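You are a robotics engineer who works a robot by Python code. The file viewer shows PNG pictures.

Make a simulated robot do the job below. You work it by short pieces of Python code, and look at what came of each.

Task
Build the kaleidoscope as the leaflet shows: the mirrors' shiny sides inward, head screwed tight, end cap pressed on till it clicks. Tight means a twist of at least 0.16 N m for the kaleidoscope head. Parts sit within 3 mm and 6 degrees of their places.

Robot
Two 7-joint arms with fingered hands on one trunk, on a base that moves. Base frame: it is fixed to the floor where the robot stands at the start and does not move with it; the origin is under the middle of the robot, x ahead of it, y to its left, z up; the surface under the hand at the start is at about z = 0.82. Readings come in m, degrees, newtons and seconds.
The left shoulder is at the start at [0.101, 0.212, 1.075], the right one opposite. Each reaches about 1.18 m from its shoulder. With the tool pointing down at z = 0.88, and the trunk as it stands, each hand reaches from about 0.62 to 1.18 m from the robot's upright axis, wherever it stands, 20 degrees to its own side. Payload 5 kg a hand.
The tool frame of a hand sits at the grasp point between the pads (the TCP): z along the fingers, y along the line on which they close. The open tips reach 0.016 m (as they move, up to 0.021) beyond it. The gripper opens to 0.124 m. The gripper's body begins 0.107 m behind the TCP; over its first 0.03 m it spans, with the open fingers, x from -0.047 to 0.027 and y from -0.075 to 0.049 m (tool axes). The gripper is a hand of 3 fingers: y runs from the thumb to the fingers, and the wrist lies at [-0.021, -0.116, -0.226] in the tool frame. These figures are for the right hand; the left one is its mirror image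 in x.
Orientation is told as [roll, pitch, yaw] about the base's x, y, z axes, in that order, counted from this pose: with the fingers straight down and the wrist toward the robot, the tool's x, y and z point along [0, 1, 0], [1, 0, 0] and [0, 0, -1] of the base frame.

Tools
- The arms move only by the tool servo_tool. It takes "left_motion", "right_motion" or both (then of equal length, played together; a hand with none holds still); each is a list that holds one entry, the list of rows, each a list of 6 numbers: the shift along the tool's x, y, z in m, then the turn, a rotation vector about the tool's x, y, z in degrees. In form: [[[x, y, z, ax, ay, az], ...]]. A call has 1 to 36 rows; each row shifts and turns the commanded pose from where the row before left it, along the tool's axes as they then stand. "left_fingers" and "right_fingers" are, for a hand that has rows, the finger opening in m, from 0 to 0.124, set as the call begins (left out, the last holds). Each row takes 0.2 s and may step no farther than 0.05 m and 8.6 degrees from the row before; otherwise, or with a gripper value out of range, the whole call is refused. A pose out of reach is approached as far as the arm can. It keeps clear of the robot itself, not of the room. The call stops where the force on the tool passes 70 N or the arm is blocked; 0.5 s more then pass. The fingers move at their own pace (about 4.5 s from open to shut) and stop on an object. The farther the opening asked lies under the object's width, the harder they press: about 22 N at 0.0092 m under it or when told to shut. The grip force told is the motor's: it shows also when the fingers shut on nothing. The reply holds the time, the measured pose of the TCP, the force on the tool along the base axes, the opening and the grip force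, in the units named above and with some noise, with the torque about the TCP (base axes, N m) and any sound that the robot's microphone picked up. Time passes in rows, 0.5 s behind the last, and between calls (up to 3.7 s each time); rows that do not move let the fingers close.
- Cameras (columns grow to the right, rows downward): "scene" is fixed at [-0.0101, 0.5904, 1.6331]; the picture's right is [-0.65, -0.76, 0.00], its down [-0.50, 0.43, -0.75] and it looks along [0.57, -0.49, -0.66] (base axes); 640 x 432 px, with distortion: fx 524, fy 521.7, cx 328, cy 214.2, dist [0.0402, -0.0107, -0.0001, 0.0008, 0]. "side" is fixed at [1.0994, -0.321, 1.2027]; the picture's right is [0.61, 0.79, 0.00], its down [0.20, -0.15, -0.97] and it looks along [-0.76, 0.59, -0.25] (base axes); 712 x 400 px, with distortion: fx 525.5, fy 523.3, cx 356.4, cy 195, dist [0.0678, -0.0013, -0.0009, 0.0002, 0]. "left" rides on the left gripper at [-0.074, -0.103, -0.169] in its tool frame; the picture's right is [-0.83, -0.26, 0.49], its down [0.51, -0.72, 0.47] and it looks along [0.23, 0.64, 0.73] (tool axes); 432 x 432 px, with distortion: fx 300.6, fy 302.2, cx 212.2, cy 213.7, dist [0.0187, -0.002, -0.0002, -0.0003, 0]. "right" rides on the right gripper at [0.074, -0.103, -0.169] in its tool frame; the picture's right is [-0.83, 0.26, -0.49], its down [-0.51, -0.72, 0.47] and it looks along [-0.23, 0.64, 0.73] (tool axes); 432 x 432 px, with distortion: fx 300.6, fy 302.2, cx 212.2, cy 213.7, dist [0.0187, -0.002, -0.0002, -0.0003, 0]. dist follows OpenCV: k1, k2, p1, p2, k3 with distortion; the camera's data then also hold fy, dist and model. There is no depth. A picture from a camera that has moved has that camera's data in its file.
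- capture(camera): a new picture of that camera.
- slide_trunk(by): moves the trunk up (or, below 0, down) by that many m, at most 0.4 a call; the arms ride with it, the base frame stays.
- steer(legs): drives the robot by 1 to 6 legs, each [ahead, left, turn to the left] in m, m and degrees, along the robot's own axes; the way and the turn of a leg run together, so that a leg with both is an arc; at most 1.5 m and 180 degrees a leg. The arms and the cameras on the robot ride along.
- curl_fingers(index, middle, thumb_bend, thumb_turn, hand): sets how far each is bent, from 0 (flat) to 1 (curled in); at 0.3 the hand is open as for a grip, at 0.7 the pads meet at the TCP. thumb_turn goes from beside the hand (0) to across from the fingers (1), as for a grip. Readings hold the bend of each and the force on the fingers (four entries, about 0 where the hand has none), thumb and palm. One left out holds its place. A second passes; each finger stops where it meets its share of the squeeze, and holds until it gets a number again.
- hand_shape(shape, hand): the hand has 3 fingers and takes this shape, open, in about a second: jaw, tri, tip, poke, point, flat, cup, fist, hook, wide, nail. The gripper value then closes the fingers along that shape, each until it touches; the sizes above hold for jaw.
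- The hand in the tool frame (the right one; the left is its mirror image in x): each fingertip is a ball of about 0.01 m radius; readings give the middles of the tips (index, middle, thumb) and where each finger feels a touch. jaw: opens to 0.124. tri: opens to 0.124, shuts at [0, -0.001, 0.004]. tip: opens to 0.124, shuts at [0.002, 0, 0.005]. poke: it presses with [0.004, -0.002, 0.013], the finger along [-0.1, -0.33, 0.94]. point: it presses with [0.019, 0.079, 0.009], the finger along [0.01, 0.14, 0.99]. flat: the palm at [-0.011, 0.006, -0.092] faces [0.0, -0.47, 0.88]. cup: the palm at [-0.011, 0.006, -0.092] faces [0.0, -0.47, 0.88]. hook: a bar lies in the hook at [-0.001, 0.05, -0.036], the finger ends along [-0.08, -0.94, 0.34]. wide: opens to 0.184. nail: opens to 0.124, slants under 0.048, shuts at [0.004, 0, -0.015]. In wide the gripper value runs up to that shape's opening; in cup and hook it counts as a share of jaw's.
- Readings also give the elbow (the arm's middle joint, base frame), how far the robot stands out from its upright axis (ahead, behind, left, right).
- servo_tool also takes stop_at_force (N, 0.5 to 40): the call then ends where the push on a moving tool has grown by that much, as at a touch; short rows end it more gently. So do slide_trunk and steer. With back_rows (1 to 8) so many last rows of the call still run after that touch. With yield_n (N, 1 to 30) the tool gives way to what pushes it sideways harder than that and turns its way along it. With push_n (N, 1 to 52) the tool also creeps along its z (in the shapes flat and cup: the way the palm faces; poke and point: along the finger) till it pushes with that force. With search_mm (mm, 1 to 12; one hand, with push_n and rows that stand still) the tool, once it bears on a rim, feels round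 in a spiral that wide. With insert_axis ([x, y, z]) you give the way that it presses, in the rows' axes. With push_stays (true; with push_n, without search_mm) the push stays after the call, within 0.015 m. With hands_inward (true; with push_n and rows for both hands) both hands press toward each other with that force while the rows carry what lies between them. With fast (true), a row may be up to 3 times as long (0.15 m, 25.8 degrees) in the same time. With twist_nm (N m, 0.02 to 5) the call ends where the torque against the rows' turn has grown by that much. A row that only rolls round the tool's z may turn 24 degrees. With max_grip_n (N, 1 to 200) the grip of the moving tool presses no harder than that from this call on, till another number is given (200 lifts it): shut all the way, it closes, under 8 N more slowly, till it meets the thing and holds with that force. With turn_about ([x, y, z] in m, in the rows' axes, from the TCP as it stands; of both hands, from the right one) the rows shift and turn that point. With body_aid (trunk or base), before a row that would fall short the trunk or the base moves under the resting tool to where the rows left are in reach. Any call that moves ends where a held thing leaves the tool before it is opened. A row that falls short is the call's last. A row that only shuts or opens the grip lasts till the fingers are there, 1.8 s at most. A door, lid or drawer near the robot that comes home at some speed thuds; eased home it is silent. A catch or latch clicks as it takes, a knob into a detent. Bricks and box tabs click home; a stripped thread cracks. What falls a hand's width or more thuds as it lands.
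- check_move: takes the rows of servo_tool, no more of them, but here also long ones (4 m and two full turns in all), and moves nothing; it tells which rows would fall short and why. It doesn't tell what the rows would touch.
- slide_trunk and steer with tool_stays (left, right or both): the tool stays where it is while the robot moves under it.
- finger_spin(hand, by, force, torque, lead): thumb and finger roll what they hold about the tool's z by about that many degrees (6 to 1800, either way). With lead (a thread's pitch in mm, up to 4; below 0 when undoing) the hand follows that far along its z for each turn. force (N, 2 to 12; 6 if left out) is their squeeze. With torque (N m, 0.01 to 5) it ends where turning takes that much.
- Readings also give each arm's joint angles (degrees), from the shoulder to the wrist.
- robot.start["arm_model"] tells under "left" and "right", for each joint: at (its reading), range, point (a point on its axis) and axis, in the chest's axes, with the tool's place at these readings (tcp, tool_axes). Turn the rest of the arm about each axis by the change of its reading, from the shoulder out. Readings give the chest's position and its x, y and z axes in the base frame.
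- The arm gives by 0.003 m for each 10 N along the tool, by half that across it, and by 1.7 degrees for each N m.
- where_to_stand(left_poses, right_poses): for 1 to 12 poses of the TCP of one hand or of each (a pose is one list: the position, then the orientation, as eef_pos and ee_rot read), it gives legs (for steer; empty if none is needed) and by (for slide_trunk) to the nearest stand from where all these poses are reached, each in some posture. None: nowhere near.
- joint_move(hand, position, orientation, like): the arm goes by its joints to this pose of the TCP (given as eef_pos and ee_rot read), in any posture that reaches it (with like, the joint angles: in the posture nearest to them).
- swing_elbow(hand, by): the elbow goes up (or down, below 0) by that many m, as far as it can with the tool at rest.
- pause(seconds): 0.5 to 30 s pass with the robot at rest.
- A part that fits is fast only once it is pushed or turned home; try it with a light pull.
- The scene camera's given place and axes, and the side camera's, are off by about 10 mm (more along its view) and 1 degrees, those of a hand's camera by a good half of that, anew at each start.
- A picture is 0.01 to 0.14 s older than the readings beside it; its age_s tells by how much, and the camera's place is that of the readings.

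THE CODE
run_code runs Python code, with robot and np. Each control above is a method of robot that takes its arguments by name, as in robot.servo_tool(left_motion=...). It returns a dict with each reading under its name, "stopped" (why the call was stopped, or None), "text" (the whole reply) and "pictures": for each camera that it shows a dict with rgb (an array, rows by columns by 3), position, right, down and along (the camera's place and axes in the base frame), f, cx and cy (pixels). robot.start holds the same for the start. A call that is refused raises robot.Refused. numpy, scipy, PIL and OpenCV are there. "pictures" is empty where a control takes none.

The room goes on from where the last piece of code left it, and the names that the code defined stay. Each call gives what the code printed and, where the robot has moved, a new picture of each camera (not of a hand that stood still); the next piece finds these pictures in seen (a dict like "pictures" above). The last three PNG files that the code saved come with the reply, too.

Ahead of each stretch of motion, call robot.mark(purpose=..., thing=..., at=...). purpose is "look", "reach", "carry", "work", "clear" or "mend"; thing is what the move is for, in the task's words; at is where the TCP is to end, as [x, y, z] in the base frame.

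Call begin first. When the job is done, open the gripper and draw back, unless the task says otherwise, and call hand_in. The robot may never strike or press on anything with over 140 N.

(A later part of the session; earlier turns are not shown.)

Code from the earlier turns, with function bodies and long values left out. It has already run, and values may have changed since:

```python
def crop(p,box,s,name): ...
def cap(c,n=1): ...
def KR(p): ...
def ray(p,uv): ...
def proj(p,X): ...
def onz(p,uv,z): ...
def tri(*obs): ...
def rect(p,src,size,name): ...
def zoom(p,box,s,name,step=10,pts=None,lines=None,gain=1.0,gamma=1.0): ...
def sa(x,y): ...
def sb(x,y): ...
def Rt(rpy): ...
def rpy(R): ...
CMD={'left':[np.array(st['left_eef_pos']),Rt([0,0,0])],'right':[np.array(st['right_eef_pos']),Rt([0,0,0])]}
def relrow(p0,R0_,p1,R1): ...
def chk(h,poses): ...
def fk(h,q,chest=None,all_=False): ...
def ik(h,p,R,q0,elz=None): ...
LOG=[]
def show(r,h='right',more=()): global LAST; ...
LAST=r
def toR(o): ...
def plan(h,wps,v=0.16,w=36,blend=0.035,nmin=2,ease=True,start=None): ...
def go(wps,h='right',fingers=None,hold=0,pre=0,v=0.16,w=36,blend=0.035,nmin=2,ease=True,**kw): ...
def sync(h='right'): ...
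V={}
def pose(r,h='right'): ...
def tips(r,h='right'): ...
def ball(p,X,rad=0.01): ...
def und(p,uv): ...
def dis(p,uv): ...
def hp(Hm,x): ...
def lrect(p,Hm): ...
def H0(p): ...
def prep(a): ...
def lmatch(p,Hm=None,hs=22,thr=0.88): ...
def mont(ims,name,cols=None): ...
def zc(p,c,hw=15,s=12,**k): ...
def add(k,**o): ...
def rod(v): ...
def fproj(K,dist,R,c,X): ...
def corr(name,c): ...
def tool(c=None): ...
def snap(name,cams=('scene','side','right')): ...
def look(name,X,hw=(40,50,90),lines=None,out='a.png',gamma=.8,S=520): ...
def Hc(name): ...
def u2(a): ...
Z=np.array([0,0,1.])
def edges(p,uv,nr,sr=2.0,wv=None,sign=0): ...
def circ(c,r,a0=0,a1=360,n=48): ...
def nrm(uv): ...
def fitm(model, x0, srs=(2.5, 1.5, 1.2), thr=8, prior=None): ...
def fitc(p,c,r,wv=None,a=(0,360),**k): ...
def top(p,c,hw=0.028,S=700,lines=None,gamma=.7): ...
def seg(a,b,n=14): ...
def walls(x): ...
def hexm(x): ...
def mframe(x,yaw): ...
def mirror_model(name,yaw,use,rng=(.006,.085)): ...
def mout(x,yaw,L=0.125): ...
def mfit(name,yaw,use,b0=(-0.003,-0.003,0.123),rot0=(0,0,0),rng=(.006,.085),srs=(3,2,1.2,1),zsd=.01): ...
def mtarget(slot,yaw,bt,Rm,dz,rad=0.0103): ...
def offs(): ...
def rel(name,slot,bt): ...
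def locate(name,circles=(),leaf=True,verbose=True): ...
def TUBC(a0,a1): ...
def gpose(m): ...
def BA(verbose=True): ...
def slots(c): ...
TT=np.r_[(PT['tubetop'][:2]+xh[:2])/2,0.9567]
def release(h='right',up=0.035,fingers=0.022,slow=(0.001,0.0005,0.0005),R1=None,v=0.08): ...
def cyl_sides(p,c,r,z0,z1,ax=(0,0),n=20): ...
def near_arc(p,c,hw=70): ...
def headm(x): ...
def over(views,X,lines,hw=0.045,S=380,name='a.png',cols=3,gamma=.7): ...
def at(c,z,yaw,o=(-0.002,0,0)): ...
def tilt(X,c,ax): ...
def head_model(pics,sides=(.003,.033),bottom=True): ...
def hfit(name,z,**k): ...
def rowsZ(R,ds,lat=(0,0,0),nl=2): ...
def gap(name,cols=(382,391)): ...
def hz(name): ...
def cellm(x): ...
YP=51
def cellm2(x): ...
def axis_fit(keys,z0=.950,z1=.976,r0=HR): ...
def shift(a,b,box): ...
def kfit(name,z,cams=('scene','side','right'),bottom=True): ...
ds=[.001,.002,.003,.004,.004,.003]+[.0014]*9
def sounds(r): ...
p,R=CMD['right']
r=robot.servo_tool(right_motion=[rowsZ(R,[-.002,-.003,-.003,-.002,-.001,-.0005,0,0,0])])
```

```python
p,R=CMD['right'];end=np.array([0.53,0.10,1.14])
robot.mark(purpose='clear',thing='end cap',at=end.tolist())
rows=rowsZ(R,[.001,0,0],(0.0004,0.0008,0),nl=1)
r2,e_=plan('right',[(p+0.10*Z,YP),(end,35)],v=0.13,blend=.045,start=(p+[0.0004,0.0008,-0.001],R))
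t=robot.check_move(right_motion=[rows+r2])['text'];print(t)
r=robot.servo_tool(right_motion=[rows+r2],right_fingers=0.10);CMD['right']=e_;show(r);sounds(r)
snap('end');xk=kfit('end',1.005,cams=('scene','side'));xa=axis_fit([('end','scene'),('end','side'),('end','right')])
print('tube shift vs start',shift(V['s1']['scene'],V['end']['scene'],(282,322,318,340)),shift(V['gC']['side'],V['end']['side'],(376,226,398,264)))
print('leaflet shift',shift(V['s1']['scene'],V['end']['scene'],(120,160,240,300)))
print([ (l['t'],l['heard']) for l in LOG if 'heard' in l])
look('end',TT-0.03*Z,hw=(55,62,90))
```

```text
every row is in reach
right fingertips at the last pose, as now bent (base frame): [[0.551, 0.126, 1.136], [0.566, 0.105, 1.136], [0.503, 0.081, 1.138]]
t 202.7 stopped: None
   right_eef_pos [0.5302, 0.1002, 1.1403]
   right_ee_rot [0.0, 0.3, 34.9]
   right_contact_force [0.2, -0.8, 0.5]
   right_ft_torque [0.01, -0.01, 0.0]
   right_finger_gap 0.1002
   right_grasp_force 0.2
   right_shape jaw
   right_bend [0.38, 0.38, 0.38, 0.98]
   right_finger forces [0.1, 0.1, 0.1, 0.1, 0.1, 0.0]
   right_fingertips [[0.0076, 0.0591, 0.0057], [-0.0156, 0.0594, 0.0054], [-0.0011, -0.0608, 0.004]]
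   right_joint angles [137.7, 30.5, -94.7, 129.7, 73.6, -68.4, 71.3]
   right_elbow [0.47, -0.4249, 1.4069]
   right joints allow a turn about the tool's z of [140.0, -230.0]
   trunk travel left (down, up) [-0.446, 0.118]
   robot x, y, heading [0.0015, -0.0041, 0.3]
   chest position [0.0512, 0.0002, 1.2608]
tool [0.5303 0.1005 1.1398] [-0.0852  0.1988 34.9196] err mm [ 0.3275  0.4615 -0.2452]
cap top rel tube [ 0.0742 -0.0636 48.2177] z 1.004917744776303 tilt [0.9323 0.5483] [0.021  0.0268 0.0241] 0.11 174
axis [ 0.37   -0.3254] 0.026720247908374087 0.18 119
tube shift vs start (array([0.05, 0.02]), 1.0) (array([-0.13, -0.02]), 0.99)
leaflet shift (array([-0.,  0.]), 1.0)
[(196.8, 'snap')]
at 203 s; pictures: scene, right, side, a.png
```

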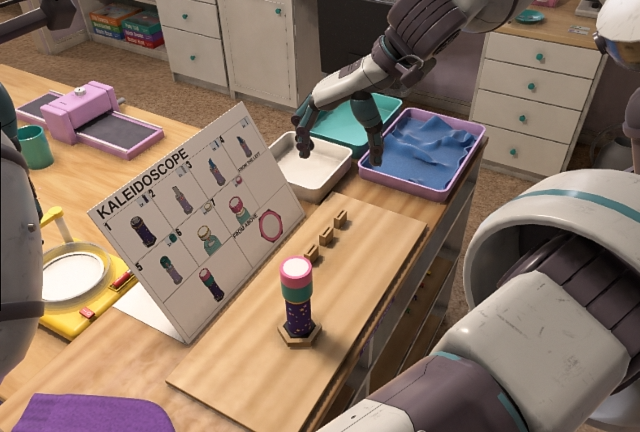

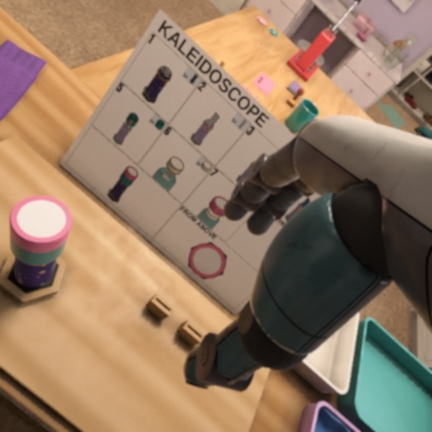

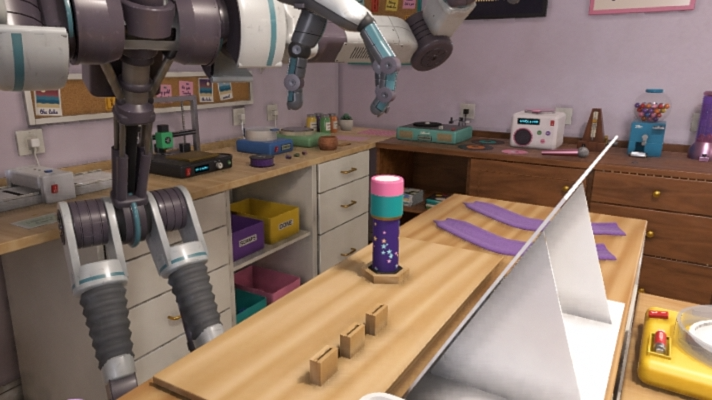

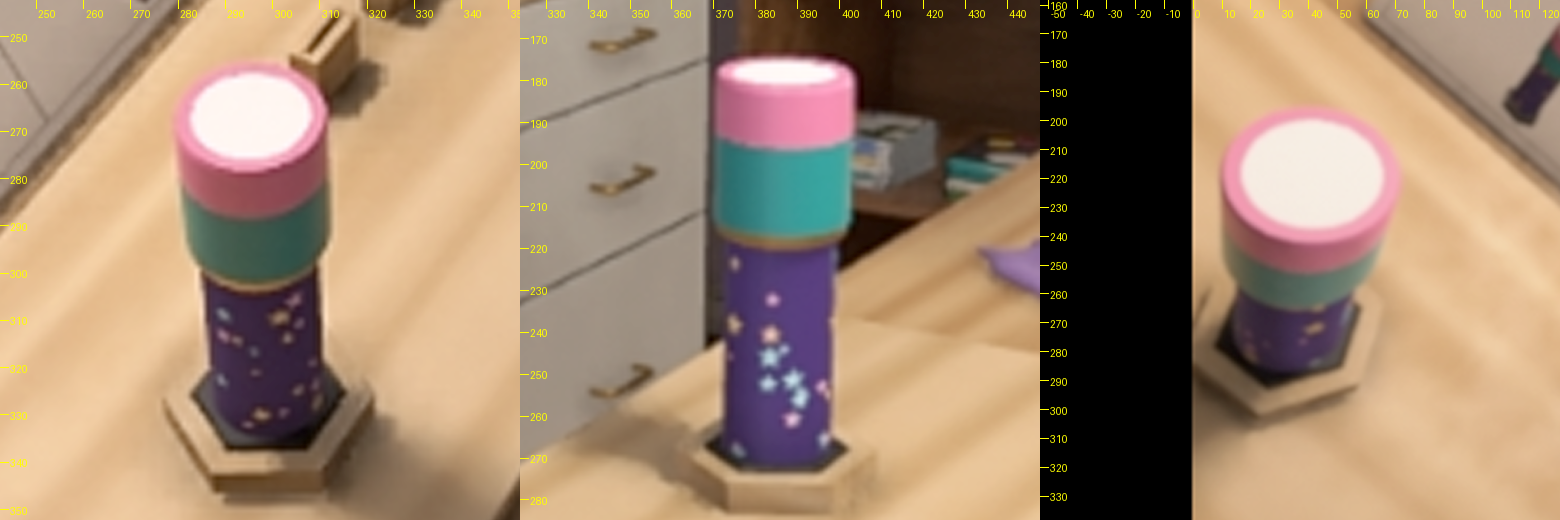

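Request:
hand_in()

```text
Handed in.
```

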